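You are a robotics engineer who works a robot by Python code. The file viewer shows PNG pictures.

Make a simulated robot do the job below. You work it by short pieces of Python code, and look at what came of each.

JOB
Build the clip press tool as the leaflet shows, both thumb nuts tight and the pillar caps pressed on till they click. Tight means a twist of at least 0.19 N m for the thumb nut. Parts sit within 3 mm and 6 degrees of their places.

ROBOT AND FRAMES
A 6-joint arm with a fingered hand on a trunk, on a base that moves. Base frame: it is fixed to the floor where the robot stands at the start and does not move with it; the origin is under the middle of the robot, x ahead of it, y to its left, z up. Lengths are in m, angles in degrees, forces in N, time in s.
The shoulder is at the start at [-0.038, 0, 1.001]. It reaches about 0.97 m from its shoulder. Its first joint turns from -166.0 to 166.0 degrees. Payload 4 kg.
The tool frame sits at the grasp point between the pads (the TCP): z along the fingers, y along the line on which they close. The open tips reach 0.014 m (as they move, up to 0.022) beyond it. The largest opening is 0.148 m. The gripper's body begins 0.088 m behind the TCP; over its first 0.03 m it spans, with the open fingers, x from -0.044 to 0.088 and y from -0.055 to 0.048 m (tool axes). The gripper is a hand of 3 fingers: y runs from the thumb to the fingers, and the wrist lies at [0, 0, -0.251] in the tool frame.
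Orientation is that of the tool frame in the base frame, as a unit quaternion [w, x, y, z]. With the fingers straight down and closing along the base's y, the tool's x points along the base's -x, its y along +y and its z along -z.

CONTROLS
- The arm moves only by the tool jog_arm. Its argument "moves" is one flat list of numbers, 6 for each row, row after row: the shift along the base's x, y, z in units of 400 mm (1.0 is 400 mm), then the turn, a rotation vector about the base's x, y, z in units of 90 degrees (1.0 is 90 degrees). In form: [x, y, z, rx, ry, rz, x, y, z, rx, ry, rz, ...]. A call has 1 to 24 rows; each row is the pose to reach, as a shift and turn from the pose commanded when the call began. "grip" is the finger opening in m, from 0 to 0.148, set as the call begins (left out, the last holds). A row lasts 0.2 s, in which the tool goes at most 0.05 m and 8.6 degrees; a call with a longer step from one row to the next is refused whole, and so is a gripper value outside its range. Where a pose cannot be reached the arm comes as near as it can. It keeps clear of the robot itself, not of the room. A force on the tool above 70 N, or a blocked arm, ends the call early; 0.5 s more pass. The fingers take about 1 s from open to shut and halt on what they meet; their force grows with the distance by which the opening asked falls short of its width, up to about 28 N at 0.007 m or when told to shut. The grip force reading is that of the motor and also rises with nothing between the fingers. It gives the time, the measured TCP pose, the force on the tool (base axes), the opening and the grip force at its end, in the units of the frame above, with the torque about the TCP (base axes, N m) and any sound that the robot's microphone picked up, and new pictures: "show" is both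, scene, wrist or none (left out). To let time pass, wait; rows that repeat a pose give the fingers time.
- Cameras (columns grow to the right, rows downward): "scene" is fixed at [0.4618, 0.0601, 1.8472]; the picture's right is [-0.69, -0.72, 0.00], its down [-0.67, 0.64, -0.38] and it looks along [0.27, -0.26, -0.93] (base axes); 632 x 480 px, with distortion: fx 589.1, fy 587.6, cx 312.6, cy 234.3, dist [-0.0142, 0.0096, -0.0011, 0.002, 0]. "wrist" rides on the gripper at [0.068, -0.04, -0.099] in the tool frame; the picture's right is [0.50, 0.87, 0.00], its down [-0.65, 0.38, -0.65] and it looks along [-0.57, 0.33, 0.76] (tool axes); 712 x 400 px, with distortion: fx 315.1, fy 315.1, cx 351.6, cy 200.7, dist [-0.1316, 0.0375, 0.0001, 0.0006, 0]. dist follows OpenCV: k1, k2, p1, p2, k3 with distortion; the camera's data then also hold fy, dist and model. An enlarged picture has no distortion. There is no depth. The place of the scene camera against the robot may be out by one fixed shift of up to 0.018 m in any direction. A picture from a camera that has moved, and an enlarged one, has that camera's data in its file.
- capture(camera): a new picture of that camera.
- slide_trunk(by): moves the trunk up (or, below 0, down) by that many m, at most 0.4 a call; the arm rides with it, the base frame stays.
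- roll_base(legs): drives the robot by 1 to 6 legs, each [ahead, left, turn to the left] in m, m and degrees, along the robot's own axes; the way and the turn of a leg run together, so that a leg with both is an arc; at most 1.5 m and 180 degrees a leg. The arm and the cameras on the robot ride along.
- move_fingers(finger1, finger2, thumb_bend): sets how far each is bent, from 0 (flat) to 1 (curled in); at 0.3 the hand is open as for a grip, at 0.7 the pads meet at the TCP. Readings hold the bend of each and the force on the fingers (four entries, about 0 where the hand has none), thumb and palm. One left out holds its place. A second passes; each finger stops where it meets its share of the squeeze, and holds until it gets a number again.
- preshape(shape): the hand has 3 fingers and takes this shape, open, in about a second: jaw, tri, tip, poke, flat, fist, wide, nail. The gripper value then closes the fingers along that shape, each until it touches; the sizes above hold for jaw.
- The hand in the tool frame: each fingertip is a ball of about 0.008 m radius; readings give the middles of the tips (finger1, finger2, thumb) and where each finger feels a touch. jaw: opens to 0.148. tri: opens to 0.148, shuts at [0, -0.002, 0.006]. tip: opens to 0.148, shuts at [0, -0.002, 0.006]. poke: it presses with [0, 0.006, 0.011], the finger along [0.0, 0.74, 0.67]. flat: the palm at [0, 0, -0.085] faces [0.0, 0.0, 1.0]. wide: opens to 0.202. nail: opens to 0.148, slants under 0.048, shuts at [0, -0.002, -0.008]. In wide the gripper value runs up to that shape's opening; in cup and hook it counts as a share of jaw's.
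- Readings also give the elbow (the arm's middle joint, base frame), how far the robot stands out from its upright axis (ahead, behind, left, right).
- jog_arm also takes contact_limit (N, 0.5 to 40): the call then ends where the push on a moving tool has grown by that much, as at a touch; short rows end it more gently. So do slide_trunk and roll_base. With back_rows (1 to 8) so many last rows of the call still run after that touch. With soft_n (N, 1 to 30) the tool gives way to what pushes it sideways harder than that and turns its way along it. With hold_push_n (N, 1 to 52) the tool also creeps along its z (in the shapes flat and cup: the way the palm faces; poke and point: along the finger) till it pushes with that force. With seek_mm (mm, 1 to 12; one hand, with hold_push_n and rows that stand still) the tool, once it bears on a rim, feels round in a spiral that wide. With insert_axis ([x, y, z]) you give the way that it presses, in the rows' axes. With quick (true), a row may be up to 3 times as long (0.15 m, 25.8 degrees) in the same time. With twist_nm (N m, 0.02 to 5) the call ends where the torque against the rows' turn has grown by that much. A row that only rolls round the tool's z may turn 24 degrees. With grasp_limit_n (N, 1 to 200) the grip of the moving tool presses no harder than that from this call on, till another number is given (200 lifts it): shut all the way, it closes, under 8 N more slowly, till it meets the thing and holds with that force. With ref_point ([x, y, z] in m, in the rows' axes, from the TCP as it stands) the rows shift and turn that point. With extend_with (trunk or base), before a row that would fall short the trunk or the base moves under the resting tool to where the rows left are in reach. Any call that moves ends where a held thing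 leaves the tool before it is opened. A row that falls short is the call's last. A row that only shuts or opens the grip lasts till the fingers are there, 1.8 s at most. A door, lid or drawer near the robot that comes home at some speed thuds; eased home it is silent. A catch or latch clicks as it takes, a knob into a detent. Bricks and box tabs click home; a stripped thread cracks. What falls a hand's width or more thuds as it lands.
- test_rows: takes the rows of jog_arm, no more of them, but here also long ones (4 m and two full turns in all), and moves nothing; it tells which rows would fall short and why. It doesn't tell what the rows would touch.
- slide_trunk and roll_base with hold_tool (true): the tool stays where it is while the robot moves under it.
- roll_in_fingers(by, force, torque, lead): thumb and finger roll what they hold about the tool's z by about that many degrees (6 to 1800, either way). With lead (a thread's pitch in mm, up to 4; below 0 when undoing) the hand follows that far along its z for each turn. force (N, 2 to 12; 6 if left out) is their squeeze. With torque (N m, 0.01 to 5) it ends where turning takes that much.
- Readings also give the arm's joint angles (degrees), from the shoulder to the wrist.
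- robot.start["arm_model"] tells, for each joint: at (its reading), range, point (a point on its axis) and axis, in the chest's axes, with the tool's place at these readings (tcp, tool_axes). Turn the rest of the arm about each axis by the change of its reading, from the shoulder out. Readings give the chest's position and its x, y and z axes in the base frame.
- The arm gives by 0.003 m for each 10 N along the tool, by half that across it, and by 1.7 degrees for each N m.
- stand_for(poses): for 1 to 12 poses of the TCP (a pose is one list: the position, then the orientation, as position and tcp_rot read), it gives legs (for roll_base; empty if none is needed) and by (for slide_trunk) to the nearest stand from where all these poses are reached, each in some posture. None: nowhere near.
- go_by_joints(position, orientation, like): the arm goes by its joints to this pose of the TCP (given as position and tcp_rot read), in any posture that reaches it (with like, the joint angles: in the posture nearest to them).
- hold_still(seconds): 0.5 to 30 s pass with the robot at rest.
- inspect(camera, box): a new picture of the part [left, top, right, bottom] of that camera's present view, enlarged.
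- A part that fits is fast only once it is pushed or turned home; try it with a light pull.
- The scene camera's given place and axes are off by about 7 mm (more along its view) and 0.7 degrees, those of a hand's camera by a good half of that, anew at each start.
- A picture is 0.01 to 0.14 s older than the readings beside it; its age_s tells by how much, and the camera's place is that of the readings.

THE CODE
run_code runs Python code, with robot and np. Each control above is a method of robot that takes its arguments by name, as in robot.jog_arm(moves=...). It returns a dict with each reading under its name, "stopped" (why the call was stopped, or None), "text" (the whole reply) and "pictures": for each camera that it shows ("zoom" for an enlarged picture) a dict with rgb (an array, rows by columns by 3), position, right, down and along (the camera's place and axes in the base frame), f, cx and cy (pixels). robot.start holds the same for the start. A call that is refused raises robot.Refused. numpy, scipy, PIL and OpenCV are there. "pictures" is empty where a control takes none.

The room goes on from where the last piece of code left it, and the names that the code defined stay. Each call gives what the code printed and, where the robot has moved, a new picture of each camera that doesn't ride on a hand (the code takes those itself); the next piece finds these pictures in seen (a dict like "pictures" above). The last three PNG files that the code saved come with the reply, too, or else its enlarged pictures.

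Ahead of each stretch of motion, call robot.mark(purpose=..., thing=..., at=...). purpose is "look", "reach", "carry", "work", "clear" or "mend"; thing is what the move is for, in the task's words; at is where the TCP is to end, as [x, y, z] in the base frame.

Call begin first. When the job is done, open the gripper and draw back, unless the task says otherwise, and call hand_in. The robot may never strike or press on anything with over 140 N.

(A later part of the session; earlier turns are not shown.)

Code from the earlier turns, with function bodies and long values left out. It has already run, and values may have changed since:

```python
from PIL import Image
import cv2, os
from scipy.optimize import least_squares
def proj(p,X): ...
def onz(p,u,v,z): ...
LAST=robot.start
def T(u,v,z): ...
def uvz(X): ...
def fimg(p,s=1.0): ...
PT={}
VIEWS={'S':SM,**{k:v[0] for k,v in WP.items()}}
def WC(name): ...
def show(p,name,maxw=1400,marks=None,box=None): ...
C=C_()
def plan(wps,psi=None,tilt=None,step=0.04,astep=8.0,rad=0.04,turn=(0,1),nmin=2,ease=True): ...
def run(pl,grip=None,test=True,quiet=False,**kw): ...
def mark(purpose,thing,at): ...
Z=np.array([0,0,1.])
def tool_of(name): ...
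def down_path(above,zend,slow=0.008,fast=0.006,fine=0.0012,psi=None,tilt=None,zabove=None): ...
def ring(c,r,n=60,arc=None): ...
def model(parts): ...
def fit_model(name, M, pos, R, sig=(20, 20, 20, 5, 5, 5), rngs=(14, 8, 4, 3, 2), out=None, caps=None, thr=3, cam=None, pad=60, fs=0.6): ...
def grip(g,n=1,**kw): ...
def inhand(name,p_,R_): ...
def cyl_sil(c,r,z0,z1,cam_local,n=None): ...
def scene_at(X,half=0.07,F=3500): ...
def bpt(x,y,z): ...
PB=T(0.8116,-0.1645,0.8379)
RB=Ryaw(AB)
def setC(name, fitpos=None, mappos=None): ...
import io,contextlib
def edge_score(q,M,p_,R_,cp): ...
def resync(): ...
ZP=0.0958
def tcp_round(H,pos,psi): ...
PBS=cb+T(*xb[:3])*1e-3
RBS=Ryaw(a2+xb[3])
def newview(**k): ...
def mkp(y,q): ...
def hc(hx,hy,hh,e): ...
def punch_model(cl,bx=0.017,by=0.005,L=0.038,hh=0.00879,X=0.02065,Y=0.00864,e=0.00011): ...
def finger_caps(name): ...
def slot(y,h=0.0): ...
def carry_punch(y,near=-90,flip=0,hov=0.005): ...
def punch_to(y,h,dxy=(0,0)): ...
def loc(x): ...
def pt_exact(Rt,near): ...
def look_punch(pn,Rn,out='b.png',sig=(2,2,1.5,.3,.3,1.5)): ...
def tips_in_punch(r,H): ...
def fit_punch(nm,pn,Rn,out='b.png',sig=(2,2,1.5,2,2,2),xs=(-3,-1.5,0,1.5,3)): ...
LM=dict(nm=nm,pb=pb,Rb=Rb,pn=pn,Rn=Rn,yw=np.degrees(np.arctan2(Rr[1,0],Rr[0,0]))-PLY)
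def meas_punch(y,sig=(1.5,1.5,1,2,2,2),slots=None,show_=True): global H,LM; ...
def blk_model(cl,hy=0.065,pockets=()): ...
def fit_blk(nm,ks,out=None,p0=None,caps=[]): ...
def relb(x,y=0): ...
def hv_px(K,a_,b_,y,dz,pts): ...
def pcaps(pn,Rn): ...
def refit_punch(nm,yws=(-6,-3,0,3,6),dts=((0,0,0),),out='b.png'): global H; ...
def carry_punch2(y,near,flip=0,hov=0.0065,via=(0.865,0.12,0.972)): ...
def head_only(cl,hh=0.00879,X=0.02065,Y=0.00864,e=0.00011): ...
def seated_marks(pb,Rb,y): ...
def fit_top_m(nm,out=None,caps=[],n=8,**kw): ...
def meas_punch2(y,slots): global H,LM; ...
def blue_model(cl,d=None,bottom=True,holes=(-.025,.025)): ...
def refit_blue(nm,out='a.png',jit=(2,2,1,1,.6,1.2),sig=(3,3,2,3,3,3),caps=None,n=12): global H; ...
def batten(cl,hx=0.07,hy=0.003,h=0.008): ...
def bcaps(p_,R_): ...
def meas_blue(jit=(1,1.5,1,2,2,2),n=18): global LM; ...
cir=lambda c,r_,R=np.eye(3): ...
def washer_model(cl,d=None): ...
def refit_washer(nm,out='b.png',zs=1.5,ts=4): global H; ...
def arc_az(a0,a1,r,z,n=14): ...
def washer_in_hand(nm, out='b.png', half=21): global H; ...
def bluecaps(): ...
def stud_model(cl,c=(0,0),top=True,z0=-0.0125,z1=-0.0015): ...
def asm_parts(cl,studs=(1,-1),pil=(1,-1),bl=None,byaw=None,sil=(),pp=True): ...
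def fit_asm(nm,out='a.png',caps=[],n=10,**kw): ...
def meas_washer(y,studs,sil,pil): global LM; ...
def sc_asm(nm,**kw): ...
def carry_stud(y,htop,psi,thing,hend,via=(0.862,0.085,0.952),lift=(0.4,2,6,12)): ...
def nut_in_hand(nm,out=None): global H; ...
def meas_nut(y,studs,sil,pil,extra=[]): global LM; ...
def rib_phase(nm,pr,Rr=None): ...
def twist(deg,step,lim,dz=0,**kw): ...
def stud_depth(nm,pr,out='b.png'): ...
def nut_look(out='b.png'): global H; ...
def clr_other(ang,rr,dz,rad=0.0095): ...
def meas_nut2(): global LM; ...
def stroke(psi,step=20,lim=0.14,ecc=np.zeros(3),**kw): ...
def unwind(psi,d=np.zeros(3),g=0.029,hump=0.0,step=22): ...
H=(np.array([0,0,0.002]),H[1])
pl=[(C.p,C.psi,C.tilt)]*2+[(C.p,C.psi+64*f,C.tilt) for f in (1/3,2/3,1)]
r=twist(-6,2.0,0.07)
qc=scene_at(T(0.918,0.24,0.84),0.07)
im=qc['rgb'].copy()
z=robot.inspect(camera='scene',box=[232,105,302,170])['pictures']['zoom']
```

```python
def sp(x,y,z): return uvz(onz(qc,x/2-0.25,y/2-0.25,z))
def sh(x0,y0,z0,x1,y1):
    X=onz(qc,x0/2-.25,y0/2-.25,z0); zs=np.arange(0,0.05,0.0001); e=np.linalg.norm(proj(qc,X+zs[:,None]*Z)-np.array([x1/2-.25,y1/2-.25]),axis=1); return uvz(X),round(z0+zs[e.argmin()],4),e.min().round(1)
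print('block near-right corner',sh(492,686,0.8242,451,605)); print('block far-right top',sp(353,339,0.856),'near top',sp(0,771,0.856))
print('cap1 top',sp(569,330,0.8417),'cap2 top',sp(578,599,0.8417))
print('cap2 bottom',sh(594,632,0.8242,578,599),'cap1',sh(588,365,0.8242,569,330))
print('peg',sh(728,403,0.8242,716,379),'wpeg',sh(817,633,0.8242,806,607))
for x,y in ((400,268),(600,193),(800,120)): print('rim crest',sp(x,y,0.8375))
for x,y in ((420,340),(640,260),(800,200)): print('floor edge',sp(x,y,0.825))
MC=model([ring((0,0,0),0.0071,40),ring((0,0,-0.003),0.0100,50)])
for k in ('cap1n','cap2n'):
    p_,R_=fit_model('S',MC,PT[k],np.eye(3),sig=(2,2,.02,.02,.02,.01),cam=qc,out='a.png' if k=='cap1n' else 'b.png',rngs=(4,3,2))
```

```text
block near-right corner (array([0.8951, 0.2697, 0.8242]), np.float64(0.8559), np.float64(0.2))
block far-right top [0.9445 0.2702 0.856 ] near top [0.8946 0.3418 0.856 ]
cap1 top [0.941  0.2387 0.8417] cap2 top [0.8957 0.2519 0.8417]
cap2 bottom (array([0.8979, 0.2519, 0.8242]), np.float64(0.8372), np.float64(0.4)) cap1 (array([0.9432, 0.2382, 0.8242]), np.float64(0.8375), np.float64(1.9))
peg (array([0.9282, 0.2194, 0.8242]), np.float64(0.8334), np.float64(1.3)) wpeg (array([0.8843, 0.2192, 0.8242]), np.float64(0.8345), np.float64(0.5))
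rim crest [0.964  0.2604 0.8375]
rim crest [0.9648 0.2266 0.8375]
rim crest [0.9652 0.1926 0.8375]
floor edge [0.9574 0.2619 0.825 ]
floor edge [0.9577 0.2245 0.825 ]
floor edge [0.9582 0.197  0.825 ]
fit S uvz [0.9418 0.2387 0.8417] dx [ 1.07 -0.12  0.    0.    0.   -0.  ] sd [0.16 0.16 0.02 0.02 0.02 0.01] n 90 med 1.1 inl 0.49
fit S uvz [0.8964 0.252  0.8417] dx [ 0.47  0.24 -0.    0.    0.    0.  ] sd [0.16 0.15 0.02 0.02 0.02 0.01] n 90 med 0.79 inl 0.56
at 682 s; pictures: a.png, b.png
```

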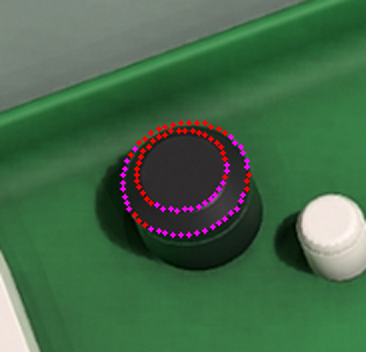

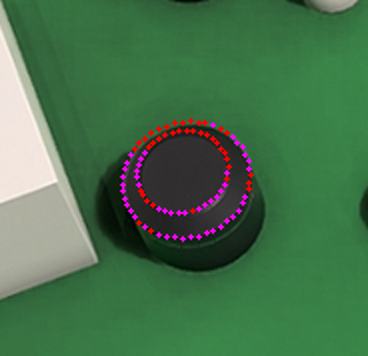

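```python
CP1=np.array([0.9422,0.2385]); CP2=np.array([0.8968,0.2519])
def d_cyl(S,c,r,top): return np.hypot(np.maximum(np.hypot(S[:,0]-c[0],S[:,1]-c[1])-r,0),np.maximum(S[:,2]-top,0))
def d_box(S,lo,hi): return np.linalg.norm(np.maximum(np.maximum(np.array(lo)-S,S-np.array(hi)),0),axis=1)
def fing(c,z,az,rr,thumb):
    f=(0.082-rr)/0.051; dip=np.array([0.078-f*(0.0373 if thumb else 0.0313),-0.0165+min(f,1.3)*(0.001 if thumb else 0.006)]); pip=np.array([0.0665-f*0.009,-0.047+f*0.005]); tip=np.array([rr,0.006])
    t=np.linspace(0,1,30)[:,None]; S=np.r_[tip+(dip-tip)*t,dip+(pip-dip)*t]
    return np.c_[c[0]+S[:,0]*np.cos(np.radians(az)),c[1]+S[:,0]*np.sin(np.radians(az)),z-S[:,1]]
def clear_cap(c,psi,z,rr,others):
    out=[]
    for az,tb in ((psi+150,0),(psi+30,0),(psi-90,1)):
        S=fing(c,z,az,rr,tb)
        ds={'block':d_box(S,(0.895,0.2697,0),(0.9445,0.4,0.856)).min(),'rim':d_box(S,(0.962,0,0),(0.968,0.5,0.8375)).min(),'peg':d_cyl(S,(0.9275,0.2196),0.0058,0.8385).min(),'wpeg':d_cyl(S,(0.884,0.2192),0.0062,0.835).min()}
        for o in others: ds['cap']=d_cyl(S,o,0.0095,0.840).min()
        k=min(ds,key=ds.get); out.append((round(float(ds[k]-0.0095)*1000,1),k))
    return out
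for psi in range(-270,-90,10): print(psi,'cap2',clear_cap(CP2,psi,0.8415,0.022,[CP1]),'cap1 after',clear_cap(CP1,psi,0.8415,0.022,[]),'before',min(clear_cap(CP1,psi,0.8415,0.022,[CP2])))
```

```text
-270 cap2 [(-4.0, 'wpeg'), (-0.3, 'block'), (4.4, 'cap')] cap1 after [(-9.5, 'peg'), (-9.5, 'block'), (-9.5, 'rim')] before (-9.5, 'block')
-260 cap2 [(-4.8, 'wpeg'), (2.9, 'block'), (2.4, 'block')] cap1 after [(-7.9, 'peg'), (-9.5, 'block'), (-9.5, 'rim')] before (-9.5, 'block')
-250 cap2 [(-3.5, 'wpeg'), (6.0, 'block'), (-3.4, 'block')] cap1 after [(-4.1, 'peg'), (-6.4, 'block'), (-9.5, 'rim')] before (-9.5, 'rim')
-240 cap2 [(-0.5, 'wpeg'), (9.0, 'block'), (-8.5, 'block')] cap1 after [(-0.3, 'peg'), (-0.3, 'block'), (-9.5, 'rim')] before (-9.5, 'rim')
-230 cap2 [(3.6, 'wpeg'), (12.0, 'block'), (-9.5, 'block')] cap1 after [(3.4, 'peg'), (6.6, 'block'), (-7.6, 'rim')] before (-7.6, 'rim')
-220 cap2 [(5.3, 'peg'), (14.8, 'block'), (-9.5, 'block')] cap1 after [(1.0, 'rim'), (8.5, 'peg'), (-4.9, 'rim')] before (-4.9, 'rim')
-210 cap2 [(1.1, 'peg'), (17.4, 'block'), (-9.5, 'block')] cap1 after [(-3.1, 'rim'), (5.0, 'peg'), (-1.6, 'rim')] before (-3.1, 'rim')
-200 cap2 [(-1.2, 'peg'), (14.5, 'wpeg'), (-9.5, 'block')] cap1 after [(-6.3, 'rim'), (1.3, 'peg'), (-1.0, 'block')] before (-6.3, 'rim')
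-190 cap2 [(-0.8, 'peg'), (10.7, 'wpeg'), (-9.5, 'block')] cap1 after [(-8.7, 'rim'), (-2.5, 'peg'), (-6.3, 'block')] before (-8.7, 'rim')
-180 cap2 [(-0.9, 'cap'), (6.6, 'wpeg'), (-9.5, 'block')] cap1 after [(-9.5, 'rim'), (-6.3, 'peg'), (-9.5, 'block')] before (-9.5, 'block')
-170 cap2 [(-2.9, 'cap'), (2.4, 'wpeg'), (-7.5, 'block')] cap1 after [(-9.5, 'rim'), (-9.5, 'peg'), (-9.5, 'block')] before (-9.5, 'block')
-160 cap2 [(-2.6, 'cap'), (-1.5, 'wpeg'), (-3.8, 'block')] cap1 after [(-9.5, 'rim'), (-9.5, 'peg'), (-9.5, 'block')] before (-9.5, 'block')
-150 cap2 [(0.1, 'cap'), (-4.0, 'wpeg'), (-0.3, 'block')] cap1 after [(-9.5, 'rim'), (-9.5, 'peg'), (-7.7, 'block')] before (-9.5, 'peg')
-140 cap2 [(0.7, 'block'), (-4.8, 'wpeg'), (2.9, 'block')] cap1 after [(-9.5, 'rim'), (-7.9, 'peg'), (-4.8, 'block')] before (-9.5, 'rim')
-130 cap2 [(-6.6, 'block'), (-3.5, 'wpeg'), (6.0, 'block')] cap1 after [(-9.5, 'rim'), (-4.1, 'peg'), (-1.0, 'block')] before (-9.5, 'rim')
-120 cap2 [(-9.5, 'block'), (-0.5, 'wpeg'), (9.0, 'block')] cap1 after [(-9.5, 'rim'), (-0.3, 'peg'), (3.8, 'block')] before (-9.5, 'rim')
-110 cap2 [(-9.5, 'block'), (3.6, 'wpeg'), (12.0, 'block')] cap1 after [(-8.7, 'rim'), (3.4, 'peg'), (9.5, 'block')] before (-8.7, 'rim')
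-100 cap2 [(-9.5, 'block'), (5.3, 'peg'), (14.8, 'block')] cap1 after [(-6.3, 'rim'), (1.0, 'rim'), (8.5, 'peg')] before (-6.3, 'rim')
at 682 s; pictures: none, as the robot has not moved
```

```python
def d_rim(S):
    pr_=np.array([(0.9575,0.8245),(0.9605,0.829),(0.9625,0.836),(0.9645,0.8375),(0.9665,0.836)]); t=np.linspace(0,1,8)[:,None]; Q=np.concatenate([a+(b-a)*t for a,b in zip(pr_[:-1],pr_[1:])])
    return np.linalg.norm(S[:,None,[0,2]]-Q[None],axis=2).min(1)
def clear_cap(c,psi,z,rr,others,own,rad=0.0088):
    out=[]
    for az,tb in ((psi+150,0),(psi+30,0),(psi-90,1)):
        S=fing(c,z,az,rr,tb)
        ds={'block':d_box(S,(0.895,0.2697,0),(0.9445,0.4,0.856)).min(),'rim':d_rim(S).min(),'peg':d_cyl(S,(0.9275,0.2196),0.0056,0.8342).min(),'wpeg':min(d_cyl(S,(0.884,0.2192),0.0062,0.8305).min(),d_cyl(S,(0.884,0.2192),0.0026,0.836).min()),'own':d_cyl(S,own,0.0098,0.85).min()+0.0005}
        for o in others: ds['cap']=min(d_cyl(S,o,0.0098,0.8365).min(),d_cyl(S,o,0.007,0.8395).min())
        k=min(ds,key=ds.get); out.append((round(float(ds[k]-rad)*1000,1),k))
    return out
for nm_,c,oth,rg in (('cap1 first',CP1,[CP2],range(-228,-200,3)),('cap1 second',CP1,[],range(-228,-200,3)),('cap2 first',CP2,[CP1],list(range(-165,-135,3))+list(range(-45,-12,3))),('cap2 second',CP2,[],list(range(-165,-135,3))+list(range(-45,-12,3)))):
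    res=[]
    for psi in rg:
        best=None
        for rr in (0.020,0.021,0.022,0.023):
            for du in np.arange(-3,3.1,1)*1e-3:
                for dv in np.arange(-3,3.1,1)*1e-3:
                    o=clear_cap(c+[du,dv],psi,0.8412,rr,oth,c); m=min(o)[0]+0.01*sum(a for a,b in o)
                    if best is None or m>best[0]: best=(m,psi,rr,round(du*1000),round(dv*1000),o)
        res.append(best)
    print(nm_); [print('  ',x[1:]) for x in sorted(res,reverse=True)[:3]]; print('  ',max([x for x in res if x[1]<-100])[1:])
```

```text
cap1 first
   (-210, 0.021, -3, 0, [(1.6, 'rim'), (1.4, 'cap'), (1.6, 'own')])
   (-213, 0.021, -2, -1, [(1.8, 'rim'), (1.5, 'cap'), (1.0, 'own')])
   (-207, 0.021, -3, -1, [(0.5, 'rim'), (3.1, 'cap'), (0.8, 'own')])
   (-210, 0.021, -3, 0, [(1.6, 'rim'), (1.4, 'cap'), (1.6, 'own')])
cap1 second
   (-213, 0.022, -3, 0, [(2.4, 'rim'), (6.9, 'own'), (1.8, 'rim')])
   (-210, 0.021, -3, 0, [(1.6, 'rim'), (5.9, 'own'), (1.6, 'own')])
   (-216, 0.021, -3, 0, [(1.9, 'own'), (5.9, 'own'), (1.3, 'own')])
   (-213, 0.022, -3, 0, [(2.4, 'rim'), (6.9, 'own'), (1.8, 'rim')])
cap2 first
   (-27, 0.022, -2, 3, [(3.4, 'block'), (2.3, 'own'), (2.2, 'wpeg')])
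   (-30, 0.022, -2, 3, [(2.4, 'block'), (2.1, 'own'), (2.6, 'own')])
   (-33, 0.023, -3, 3, [(2.8, 'block'), (1.9, 'own'), (2.6, 'wpeg')])
   (-153, 0.023, -3, 3, [(1.9, 'own'), (2.2, 'wpeg'), (2.8, 'block')])
cap2 second
   (-27, 0.022, -2, 3, [(3.4, 'block'), (2.3, 'own'), (2.2, 'wpeg')])
   (-30, 0.022, -2, 3, [(2.4, 'block'), (2.1, 'own'), (2.6, 'own')])
   (-33, 0.023, -3, 3, [(2.8, 'block'), (1.9, 'own'), (2.6, 'wpeg')])
   (-153, 0.023, -3, 3, [(1.9, 'own'), (2.2, 'wpeg'), (2.8, 'block')])
at 682 s; pictures: none, as the robot has not moved
```

```python
resync(); mark('clear','thumb nut',C.p+0.03*Z); p0=uvz(C.p)
r=grip(0.031,grasp_limit_n=20)
u_,v_=CP1[0]-0.003,CP1[1]-0.0012
mark('reach','pillar cap',T(u_,v_,0.8412))
pl=plan([T(p0[0],p0[1],0.970),T(0.83,0.04,0.968),T(0.875,0.185,0.94),T(u_,v_,0.912),T(u_,v_,0.862)],-211,np.zeros(3),rad=[0.015,0.06,0.05,0.025],step=0.04)
print([uvz(p[0]).round(3).tolist() for p in pl])
r=run(pl)
nm=newview(); q=WC(nm); c=proj(q,T(*CP1,0.839))[0]; w=200
cr=q['rgb'][int(c[1])-w-30:int(c[1])+w-30,int(c[0])-w:int(c[0])+w]; im=cv2.resize(cr,None,fx=2.5,fy=2.5,interpolation=cv2.INTER_CUBIC); Image.fromarray((255*(im/255.)**0.6).astype(np.uint8)).save('a.png'); print(c)
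show(q,'b.png',box=(c[0]-600,c[1]-600,c[0]+600,c[1]+300))
```

```text
t 682.7 stop None | uvz [ 0.8134 -0.141   0.9347] F [0.2, -0.3, 0.6] T [-0.02, -0.03, 0.01] w 0.0306 gf 0.1 
    tips [[0.0173, 0.0079, 0.0034], [-0.0157, 0.0099, 0.005], [0.0004, -0.0194, 0.004]] ff [0.8, 0.8, 0.1, 0.0, 0.5] touch [[0.0108, 0.0049, 0.0041], [-0.0108, 0.0055, 0.0064], [0.0014, -0.0131, 0.0038]]
[[0.813, -0.141, 0.954], [0.816, -0.112, 0.97], [0.82, -0.073, 0.969], [0.823, -0.034, 0.969], [0.827, 0.005, 0.968], [0.834, 0.044, 0.965], [0.843, 0.081, 0.96], [0.854, 0.118, 0.953], [0.866, 0.155, 0.946], [0.885, 0.188, 0.936], [0.911, 0.214, 0.924], [0.936, 0.235, 0.904], [0.939, 0.237, 0.874], [0.939, 0.237, 0.862]]
t 686.0 stop None | uvz [0.9395 0.2365 0.8606] F [0.3, 0.1, 0.4] T [0.0, 0.02, -0.02] w 0.0313 gf 0.1 
    read-cmd mm [ 0.3186 -0.7525 -1.4   ] psi -211.89 -211.0 tilt [0.1446 0.3321] j [-9.2, 69.8, 0.0, 37.8, -0.7, 67.1, 131.5] chest z 1.1573
[1571.8981  730.7702]
at 686 s; pictures: scene, a.png, b.png
```

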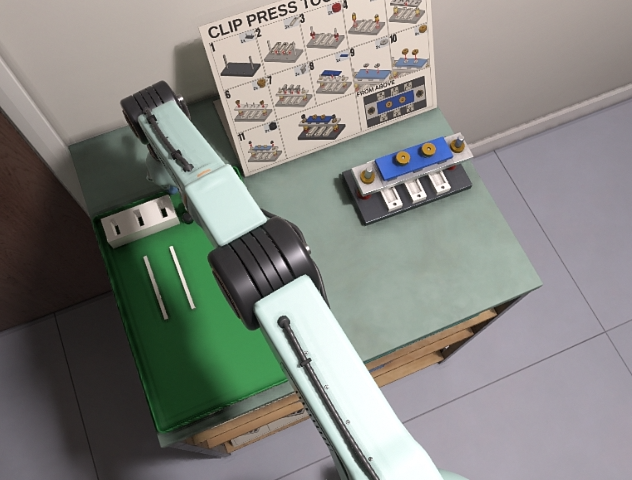

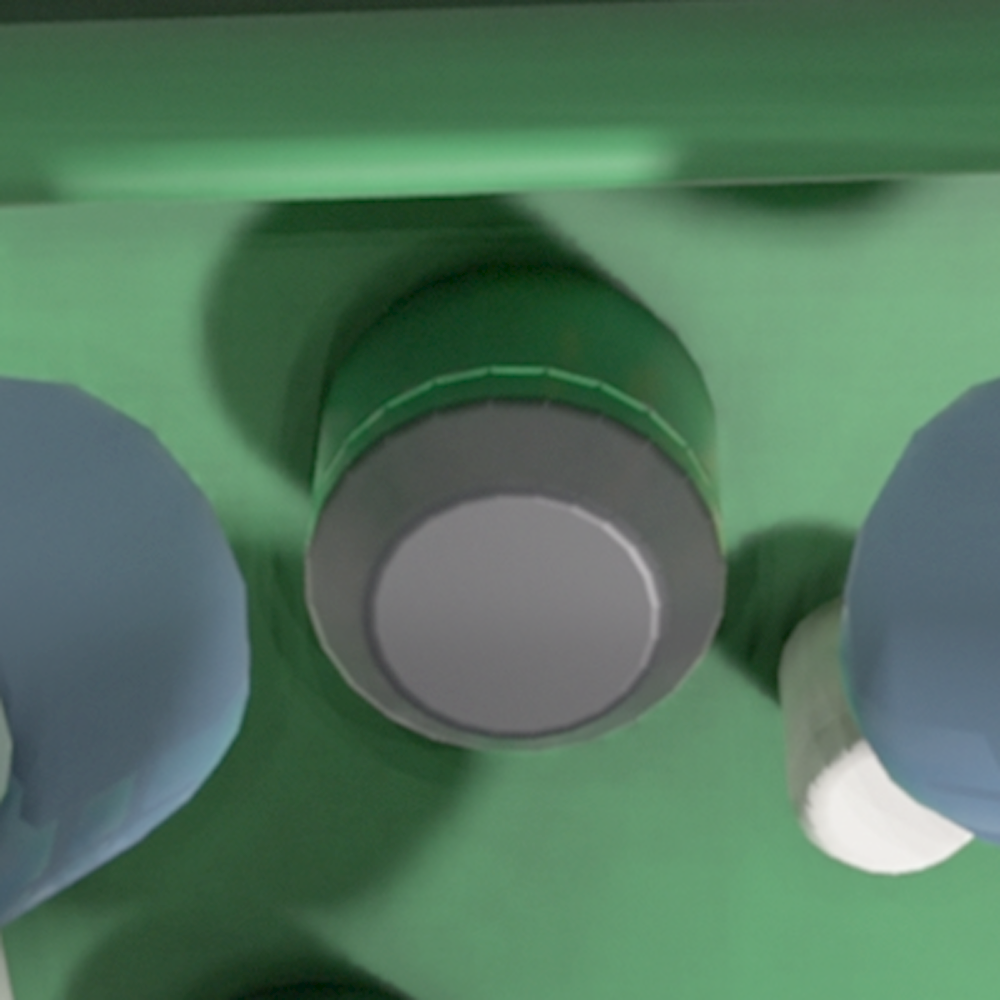

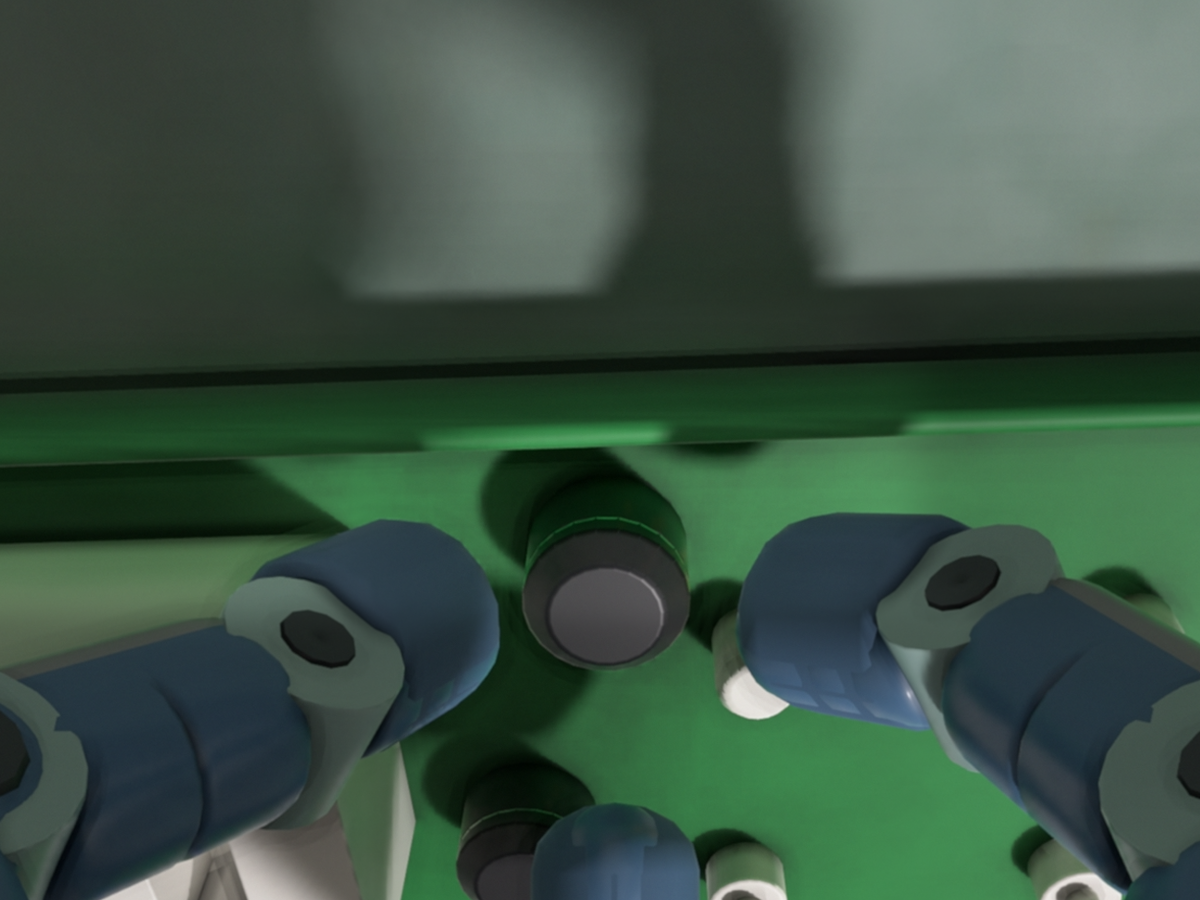

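```python
def px_(x,y): return np.array([1371+(x+.5)/2.5-.5,500+(y+.5)/2.5-.5])
def ext(cn,r):
    p=proj(q,cn+r*np.stack([np.cos(np.linspace(0,2*np.pi,720)),np.sin(np.linspace(0,2*np.pi,720)),np.zeros(720)],1)); return p[:,0].min(),p[:,0].max(),p[:,1].min(),p[:,1].max()
def res(x):
    u,v,R_,r1,zc,zt,zs=x; e1=ext(T(u,v,zt),r1); e2=ext(T(u,v,zc),R_); e3=ext(T(u,v,zs),R_+0.0001); e4=ext(T(u,v,0.8242),R_+0.0001)
    a,b_=px_(368,490),px_(661,738); c_,d_=px_(306,400),px_(725,750)
    return [e1[0]-a[0],e1[1]-b_[0],e1[2]-a[1],e1[3]-b_[1],e2[0]-c_[0],e2[1]-d_[0],e2[2]-c_[1],e2[3]-d_[1],e3[2]-px_(0,367)[1],e4[2]-px_(0,266)[1]]
s_=least_squares(res,[0.942,0.2375,0.01,0.007,0.836,0.839,0.833],x_scale=1e-3); print(s_.x.round(4),np.round(s_.fun,1)); print(np.sqrt(np.diag(np.linalg.inv(s_.jac.T@s_.jac)))*0.4*1000)
P,R=tool_of(nm); print(uvz(P))
print('rim inner top edge',[uvz(onz(q,*px_(x,y),0.8372)) for x,y in ((100,205),(500,193),(900,177))])
print('peg top',uvz(onz(q,*px_(893,800),0.834)))
```

```text
[0.9404 0.238  0.01   0.007  0.8368 0.8397 0.834 ] [-0.3  0.3  0.4 -0.4  0.4 -0.3 -0.4  0.4  0.   0. ]
[0.0677 0.0242 0.0302 0.0262 0.1205 0.1167 0.1325]
[0.9384 0.2368 0.8616]
rim inner top edge [array([0.9608, 0.2554, 0.8372]), array([0.9609, 0.2379, 0.8372]), array([0.9612, 0.2205, 0.8372])]
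peg top [0.9248 0.2191 0.834 ]
at 686 s; pictures: none, as the robot has not moved
```

```python
CD=dict(R=0.010,r1=0.007,h=0.0155,ch=0.0029)
def cap_model(cl,full=True):
    a0=np.degrees(np.arctan2(cl[1],cl[0]))
    parts=[ring((0,0,0),CD['r1'],48),arc_az(a0-(100 if full else 32),a0+(100 if full else 32),CD['R'],-CD['ch'],30 if full else 14),arc_az(a0-30,a0+30,CD['R']+0.0001,-0.0057,12),arc_az(a0-25,a0+25,CD['R']+0.0001,-CD['h'],12)]
    if not full: parts+=[arc_az(a0+s*120-22,a0+s*120+22,CD['R'],-CD['ch'],12) for s in (1,-1)]
    return model(parts)
def cap_in_hand(nm,p0=None,out='c.png',sig=(3,3,3,3,3,.01)):
    global H
    P,R=tool_of(nm); q=WC(nm); fimg(VIEWS[nm]); q['_f1.0']=VIEWS[nm]['_f1.0']; Rm=R@np.diag([1,-1,-1.])
    M=cap_model(np.diag([1,-1,-1.])@np.array([0.068,-0.04,0]),False); p0=P+R@H[0] if p0 is None else p0; best=None; rs=np.random.RandomState(1)
    for i in range(12):
        with contextlib.redirect_stdout(io.StringIO()):
            p_,R_=fit_model(nm,M,p0+rs.randn(3)*0.001*(i>1),Rm,sig=sig,rngs=(12,6,3,2) if i%2 else (5,3,2),cam=q,fs=0.5,thr=1.5)
        sc=edge_score(q,M,p_,R_,[])
        if best is None or sc>best[0]: best=(sc,p_,R_)
    p_,R_=fit_model(nm,M,best[1],best[2],sig=sig,rngs=(3,2),cam=q,fs=0.5,thr=1.5,out=out); H=inhand(nm,p_,R_); return p_,R_
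setC(nm); cp=T(0.9404,0.2380,0.8397)
g=T(0.9377,0.2380,0.8407); mark('reach','pillar cap',g)
r=run(down_path(g+0.013*Z,g[2],slow=0.006,fast=0.005,fine=0.002,psi=-211.5,tilt=np.zeros(3)),grip=0.026,contact_limit=3)
print(r['finger forces'],r['fingertips'],r.get('touch'))
if not r['stopped'] and max(r['finger forces'])<3:
    r=grip(0.0,n=2,grasp_limit_n=8)
nm=newview(); P,R=tool_of(nm); p2,R2=cap_in_hand(nm,np.r_[P[:2],0.8397]+R@np.array([-0.0005,0.001,0])); print(tips_in_punch(LAST,H))
q=WC(nm); c=proj(q,p2)[0]; show(q,'a.png',box=(c[0]-350,c[1]-450,c[0]+350,c[1]+250))
```

```text
setC [0.9384 0.2368 0.8616] was off mm [-0.8336 -0.4622 -0.3722] psi -211.86 tilt [0.1061 0.2473]
t 687.9 stop None | uvz [0.9384 0.2382 0.84  ] F [-0.1, 0.2, 0.2] T [-0.01, 0.01, 0.02] w 0.0256 gf 0.0 
    read-cmd mm [ 0.7444  0.1649 -0.7   ] psi -211.28 -211.5 tilt [ 0.0951 -0.238 ] j [-9.4, 71.3, 0.0, 38.3, -1.0, 64.6, 131.3] chest z 1.1573
[0.0, 0.0, 0.0, 0.0, 0.0, 0.0] [[0.0175, 0.0093, 0.0064], [-0.0175, 0.0102, 0.0058], [-0.0005, -0.021, 0.0062]] None
t 689.0 stop None | uvz [0.9383 0.2383 0.8399] F [1.0, -0.6, 0.0] T [0.0, 0.01, -0.01] w 0.017 gf 7.6 
    tips [[0.0136, 0.008, 0.0051], [-0.0125, 0.008, 0.005], [0.0007, -0.015, 0.0056]] ff [7.5, 6.8, 0.0, 0.0, 7.3] touch [[0.0082, 0.0049, 0.0052], [-0.0076, 0.0051, 0.0039], [-0.0005, -0.0084, 0.0053]]
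fit w196 uvz [0.9349 0.2369 0.839 ] dx [-0.05  0.01 -0.07 -0.1   0.09 -0.  ] sd [0.35 0.05 0.44 0.58 0.59 0.01] n 110 med 0.45 inl 0.76
in hand mm [-2.1116  2.0532  1.1216] axis z in tool [-0.243   0.1905] yaw 0.0
[[ 15.7  -6.   -4. ]
 [-10.4  -6.   -3.8]
 [  2.8  17.   -4.5]]
at 689 s; pictures: scene, c.png, a.png
```

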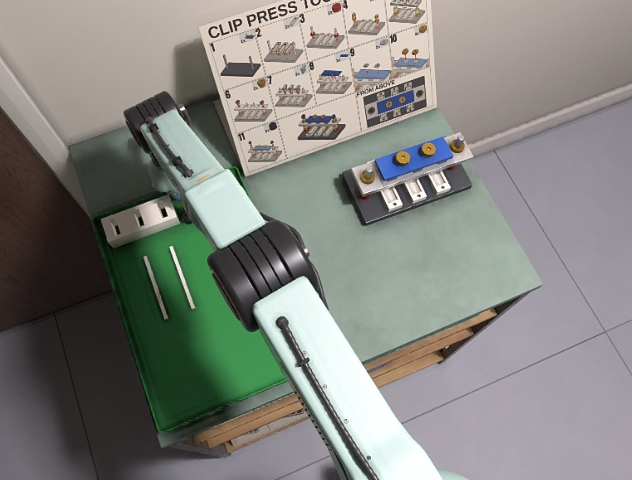

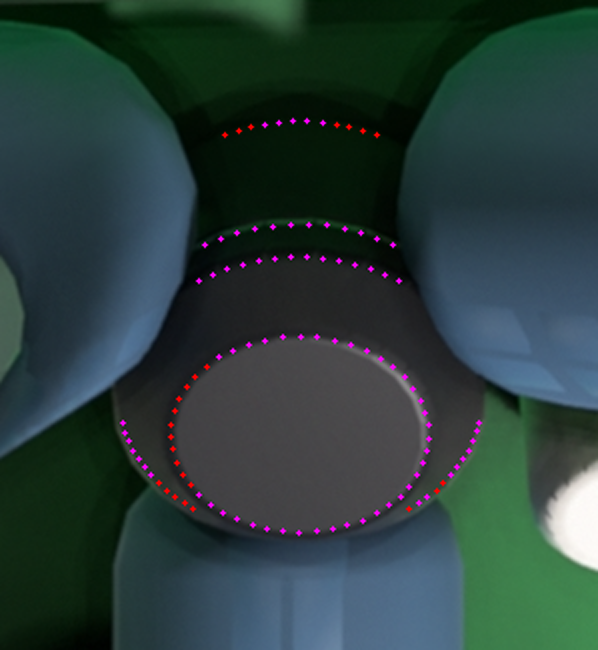

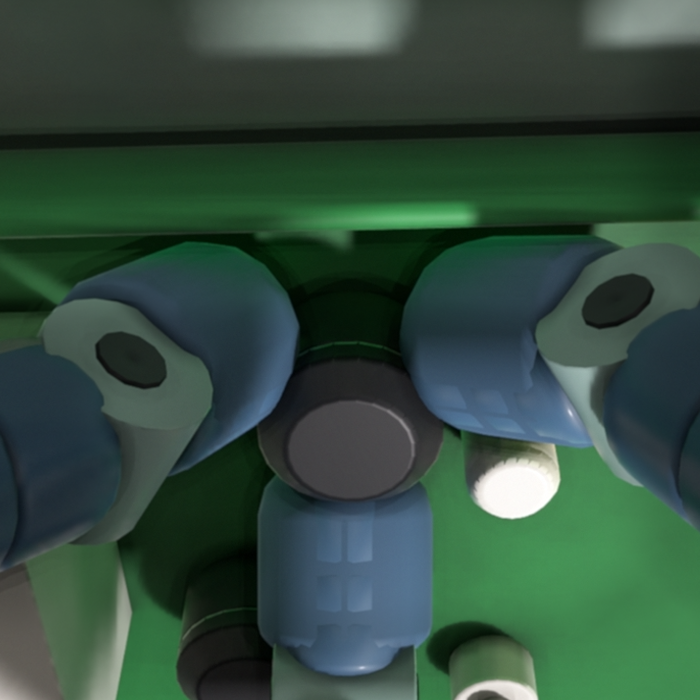

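```python
c=proj(q,p2)[0]; w=130; x0,y0=int(c[0])-w,int(c[1])-w-45
cr=q['rgb'][y0:y0+2*w,x0:x0+2*w]; im=cv2.resize(cr,None,fx=4,fy=4,interpolation=cv2.INTER_CUBIC); Image.fromarray((255*np.clip(im/130.,0,1)**0.6).astype(np.uint8)).save('a.png'); print(x0,y0,uvz(P))
```

```text
1461 717 [0.9377 0.2375 0.8402]
at 689 s; pictures: a.png
```

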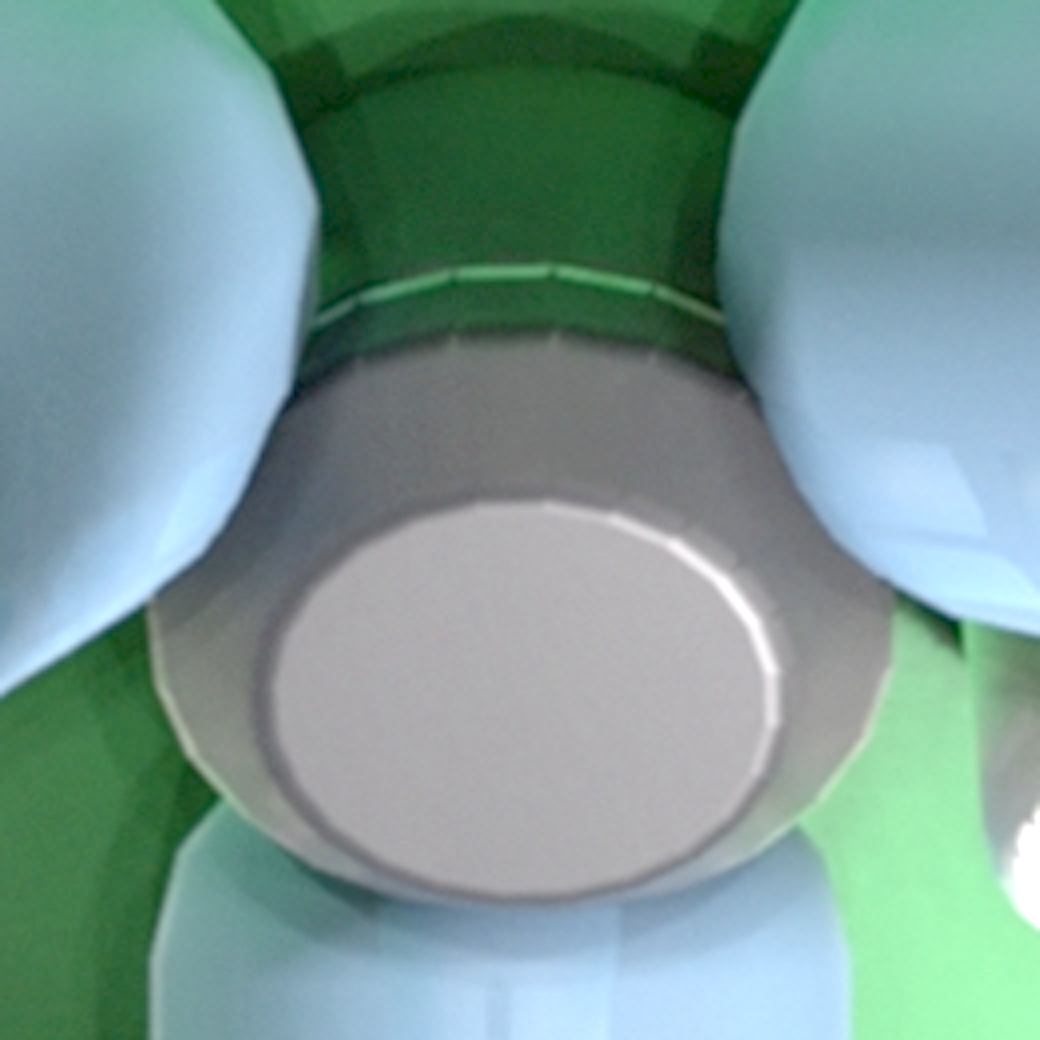

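```python
def px_(x,y): return np.array([x0+(x+.5)/4-.5,y0+(y+.5)/4-.5])
def res(x):
    u,v,R_,r1,zc,zt,zs=x; e1=ext(T(u,v,zt),r1); e2=ext(T(u,v,zc),R_); e3=ext(T(u,v,zs),R_+0.0001); e4=ext(T(u,v,0.8242),R_+0.0001)
    a,b_=px_(264,497),px_(782,900); c_,d_=px_(148,337),px_(895,912)
    return [e1[0]-a[0],e1[1]-b_[0],e1[2]-a[1],e1[3]-b_[1],e2[0]-c_[0],e2[1]-d_[0],e2[2]-c_[1],0.3*(e2[3]-d_[1]),e3[2]-px_(0,268)[1],e4[2]-px_(0,62)[1]]
s_=least_squares(res,[0.937,0.2375,0.01,0.007,0.836,0.839,0.833],x_scale=1e-3); print(s_.x.round(5),np.round(s_.fun,1))
u,v,R_,r1,zc,zt,zs=s_.x; print(R.T@(T(u,v,zt)-P)*1000)
```

```text
[0.9355 0.2369 0.0102 0.007  0.8371 0.8399 0.8342] [-0.7  0.1  0.5 -0.5  0.3  0.3 -0.1  0.2  0.   0. ]
[-1.581   1.6957  0.2911]
at 689 s; pictures: none, as the robot has not moved
```

```python
CD=dict(R=0.01008,r1=0.0069,h=0.01555,ch=0.0028)
H=(np.array([-0.00085,0.0013,-0.0007]),H[1]); HC0=H[0].copy()
def carry_cap(side,psi,vias,hov=0.005):
    g=tcp_round(H,bpt(0,side*0.09,ZP+hov+CD['h']),psi); mark('carry','pillar cap',g-(hov+0.010)*Z); u_,v_,z_=uvz(g); p0=uvz(C.p); a=C.p.copy()
    pre=[(a+z*1e-3*Z,C.psi,C.tilt) for z in (0.5,2.5,7,14)]; C.p=pre[-1][0].copy()
    pl=plan([T(p0[0],p0[1]-0.001,0.895)]+[T(*v) for v in vias]+[T(u_,v_,0.967),g+0.002*Z],psi,np.zeros(3),rad=[0.02]+[0.05]*len(vias)+[0.012],step=0.04,turn=(0.12,0.85))
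    C.p=a; pl=pre+pl+[(g,psi,np.zeros(3))]
    print([uvz(p[0]).round(3).tolist() for p in pl]); return run(pl)
r=carry_cap(-1,-180,[(0.872,0.175,0.94),(0.822,0.02,0.968)])
nm=newview(); q=WC(nm); P,R=tool_of(nm); print(LAST['finger forces'],LAST['fingertips'])
c=proj(q,P)[0]; show(q,'a.png',box=(c[0]-600,c[1]-600,c[0]+600,c[1]+400))
qs_=scene_at(P,0.07); Image.fromarray(cv2.resize(qs_['rgb'],None,fx=1.6,fy=1.6,interpolation=cv2.INTER_CUBIC)).save('b.png')
```

```text
[[0.938, 0.238, 0.841], [0.938, 0.238, 0.843], [0.938, 0.238, 0.848], [0.938, 0.238, 0.855], [0.938, 0.238, 0.875], [0.923, 0.223, 0.905], [0.897, 0.198, 0.923], [0.875, 0.169, 0.937], [0.859, 0.134, 0.947], [0.847, 0.097, 0.954], [0.835, 0.059, 0.961], [0.826, 0.021, 0.966], [0.821, -0.018, 0.968], [0.819, -0.058, 0.968], [0.817, -0.098, 0.968], [0.815, -0.137, 0.967], [0.814, -0.177, 0.967], [0.812, -0.217, 0.967], [0.811, -0.248, 0.966], [0.811, -0.253, 0.956], [0.811, -0.253, 0.954]]
t 693.7 stop None | uvz [ 0.811  -0.2521  0.9531] F [0.0, -0.2, 0.1] T [0.02, -0.01, 0.02] w 0.0164 gf 7.9 
    read-cmd mm [ 0.4561  1.0736 -0.45  ] psi -179.86 -180 tilt [ 0.0434 -0.2251] j [34.0, 56.0, 0.0, 52.5, 3.6, 66.8, 54.8] chest z 1.1573
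[7.0, 6.5, 0.0, 0.0, 6.8, 0.1] [[0.0131, 0.0076, 0.0057], [-0.0125, 0.008, 0.005], [-0.0005, -0.0135, 0.006]]
at 694 s; pictures: scene, a.png, b.png
```

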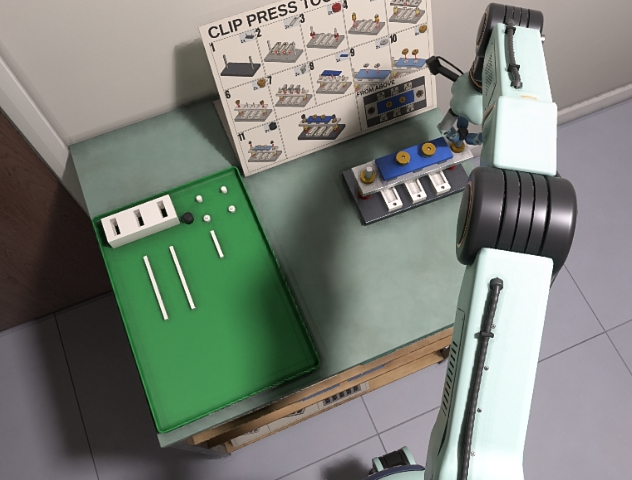

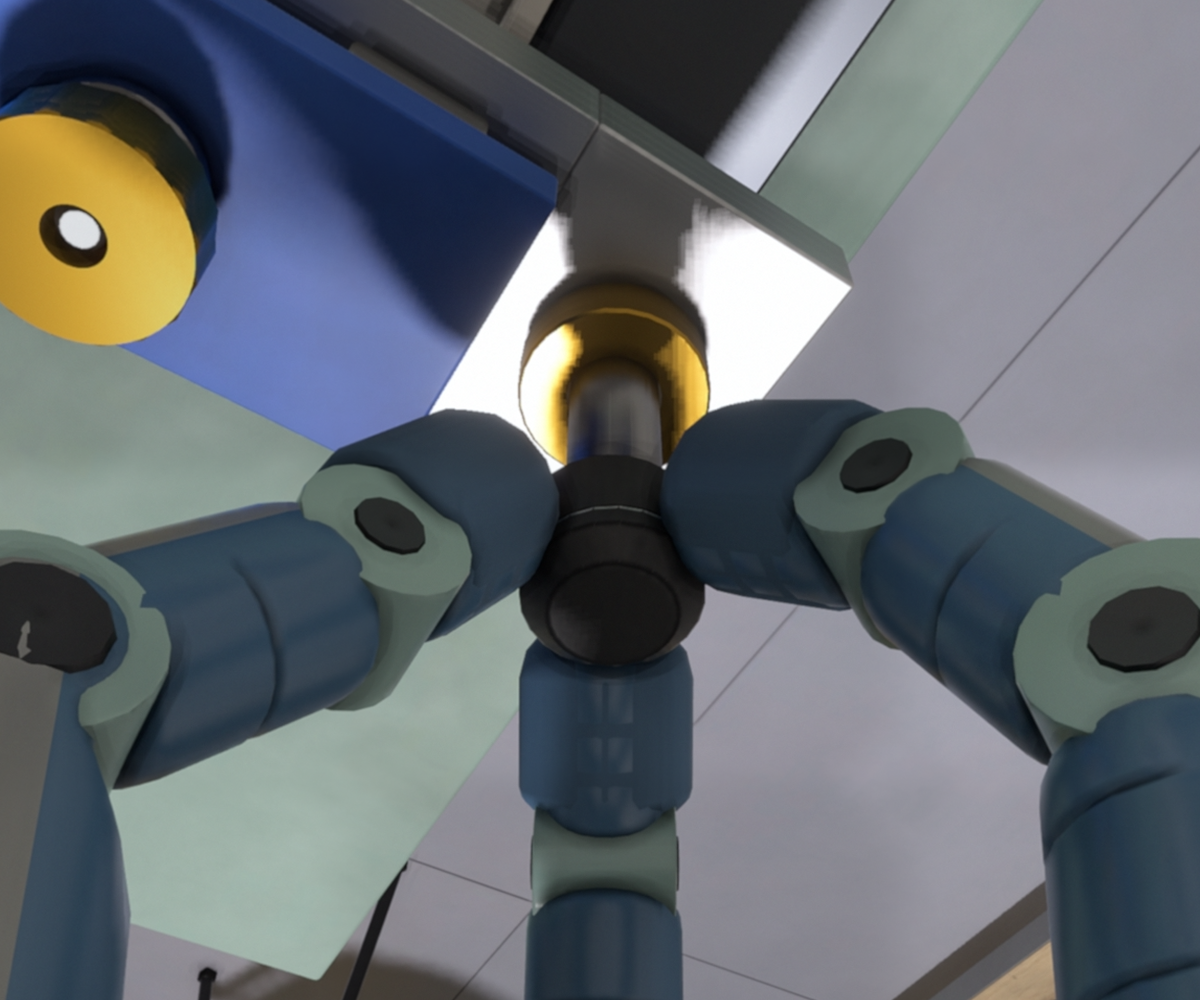

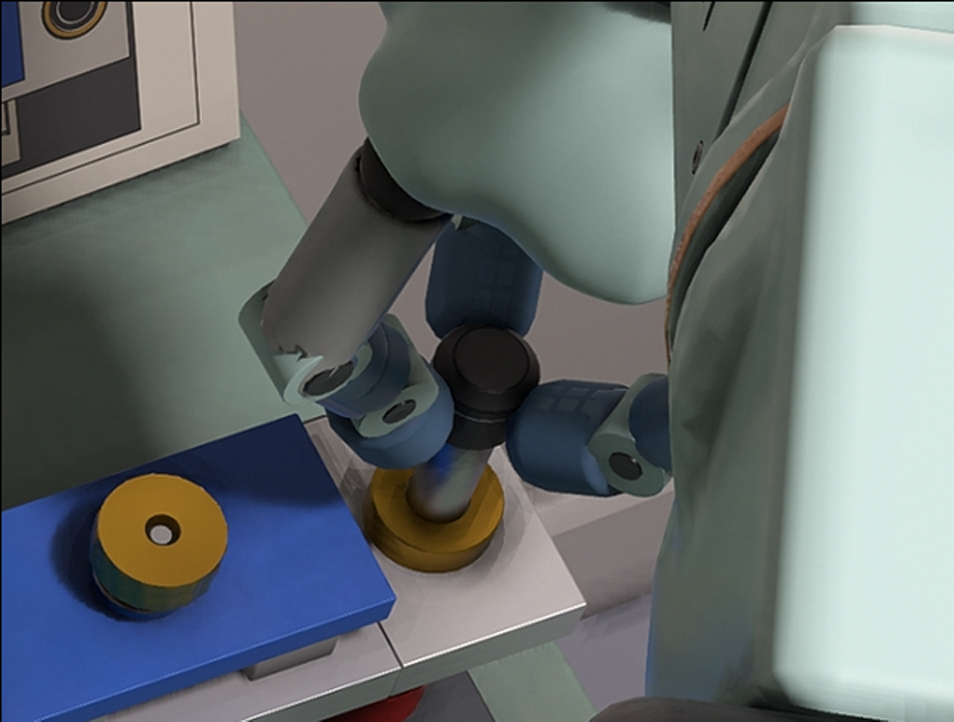

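```python
def lat(cam,X): d=(X-cam['position'])[:2]; d/=np.linalg.norm(d); return np.array([-d[1],d[0],0])
def overlay(q,c,w,up,sets,out,sc=4,gain=200.):
    x0,y0=int(c[0])-w,int(c[1])-w-up; cr=q['rgb'][y0:y0+2*w,x0:x0+2*w]; im=cv2.resize(cr,None,fx=sc,fy=sc,interpolation=cv2.INTER_CUBIC); im=(255*np.clip(im/gain,0,1)**0.6).astype(np.uint8)
    for pts,col in sets:
        for a_ in proj(q,pts): cv2.circle(im,(int((a_[0]-x0+.5)*sc),int((a_[1]-y0+.5)*sc)),1,col,-1)
    Image.fromarray(im).save(out)
def best_fit(nm,M,p0,R_,cam,sig,caps=None,n=10,jit=0.001,rn=((6,4,3,2),(12,6,3,2)),thr=1.5,jz=0):
    best=None; rs=np.random.RandomState(2)
    for i in range(n):
        with contextlib.redirect_stdout(io.StringIO()):
            p_,R2=fit_model(nm,M,p0+rs.randn(3)*np.array([jit,jit,jz])*(i>1),R_,sig=sig,rngs=rn[i%2],cam=cam,fs=0.5,thr=thr,caps=caps)
        sc=edge_score(cam,M,p_,R2,caps or [])
        if best is None or sc>best[0]: best=(sc,p_,R2)
    return best
def meas_cap(side,nm=None,ztop=0.086):
    global LM
    nm=nm or newview(); q=WC(nm); fimg(VIEWS[nm]); q['_f1.0']=VIEWS[nm]['_f1.0']; P,R=tool_of(nm)
    pc,Rc=cap_in_hand(nm,out=None,sig=(2,2,0.5,3,3,.01)); cl=RB.T@(q['position']-PB)-np.array([0,side*0.09,0]); a0=np.degrees(np.arctan2(cl[1],cl[0]))
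    Mp=model(cyl_sil((0,0),0.006,0.0725,ztop,cl,24)+[arc_az(a0-110,a0+110,0.013,0.0700,50)])
    s1,pp,_=best_fit(nm,Mp,bpt(0,side*0.09,0),RB,q,(2.5,2.5,1,.05,.05,.01))
    Mp2=model(cyl_sil((0,0),0.006,0.0725,ztop,cl,24)); s2,pp2,_=best_fit(nm,Mp2,pp,RB,q,(.5,.5,.01,.05,.05,.01),n=2,rn=((3,2),(4,2)))
    bot=pc-CD['h']*Rc[:,2]; top=pp2+RB@np.array([0,0,ZP]); lw=lat(q,top); ew=(bot-top)@lw
    overlay(q,proj(q,pc)[0],200,100,[(pp2+Mp2[0]@RB.T,(255,0,0)),(pp+Mp[0]@RB.T,(255,255,0)),(cir(pc,CD['r1'],Rc),(0,255,0)),(cir(pc-CD['ch']*Rc[:,2],CD['R'],Rc),(0,255,0)),(cir(bot,CD['R'],Rc),(0,255,0)),(cir(top,0.006),(255,0,0))],'a.png',sc=2.6)
    loc=RB.T@(pc-pp2)+np.array([0,side*0.09,0]); print('wrist: scores',round(s1,2),round(s2,2),'bottom-top',(RB.T@(bot-top)*1000).round(2),'lateral',round(ew*1000,2),'axis',np.degrees((RB.T@Rc[:,2])[:2]))
    qs=scene_at(PBS+RBS@loc,0.06); cs=RBS.T@(qs['position']-PBS)-np.array([0,side*0.09,0]); a1=np.degrees(np.arctan2(cs[1],cs[0]))
    Mc=model([ring((0,0,0),CD['r1'],40)]+[arc_az(a1+s*95-30,a1+s*95+30,CD['R'],-CD['ch'],14) for s in (1,-1)]+[arc_az(a1-30,a1+30,CD['R']+.0001,-0.0056,12)])
    s3,pcs,_=best_fit('S',Mc,PBS+RBS@loc,RBS,qs,(2,2,.02,.02,.02,.01),rn=((4,3,2),(6,3,2)))
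    ps0=PBS+RBS@np.array([0,side*0.09,0]); Ms=model(cyl_sil((0,0),0.006,0.0725,ztop,cs,20)); s4,pps,_=best_fit('S',Ms,ps0,RBS,qs,(.7,.7,.01,.02,.02,.01),n=2,rn=((3,2),(4,2)))
    ls=lat(qs,ps0); axs=RBS@(RB.T@Rc[:,2]); es=(pcs-CD['h']*axs-(ps0+RBS@np.array([0,0,ZP])))@ls; dp=(pps-ps0)@ls
    overlay(qs,proj(qs,pcs)[0],110,-40,[(ps0+Ms[0]@RBS.T,(255,0,0)),(pcs+Mc[0]@RBS.T,(0,255,0)),(cir(ps0+RBS@np.array([0,0,0.07]),0.013),(255,255,0))],'b.png',sc=4.5)
    A=np.array([(RB.T@lw)[:2],(RBS.T@ls)[:2]]); off=np.linalg.solve(A,[ew,es]); off2=np.linalg.solve(A,[ew,es-dp])
    print('scene: scores',round(s3,2),round(s4,2),'lateral',round(es*1000,2),'pillar shift',round(dp*1000,2),'>> offset',(off*1000).round(2),'or',(off2*1000).round(2),'scene dz',((RBS.T@(pcs-ps0))-RB.T@(pc-pp2))*1000)
    LM=dict(nm=nm,pc=pc,Rc=Rc,off=off,off2=off2,top=top); return off
meas_cap(-1,nm)
```

```text
fit w197 uvz [ 0.8107 -0.2551  0.9531] dx [-0.03 -0.02 -0.06  0.08  0.    0.  ] sd [0.18 0.11 0.27 0.49 0.4  0.01] n 110 med 0.59 inl 0.72
in hand mm [-1.2305  2.2155  0.1352] axis z in tool [-0.1291  1.8276] yaw 0.01
wrist: scores 0.83 0.95 bottom-top [0.06 0.52 3.53] lateral -0.42 axis [-0.3689 -1.9897]
scene: scores 0.67 0.61 lateral 2.13 pillar shift 0.07 >> offset [1.57 1.44] or [1.5 1.4] scene dz [ 2.4145 -0.0692 -0.    ]
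at 694 s; pictures: a.png, b.png
```

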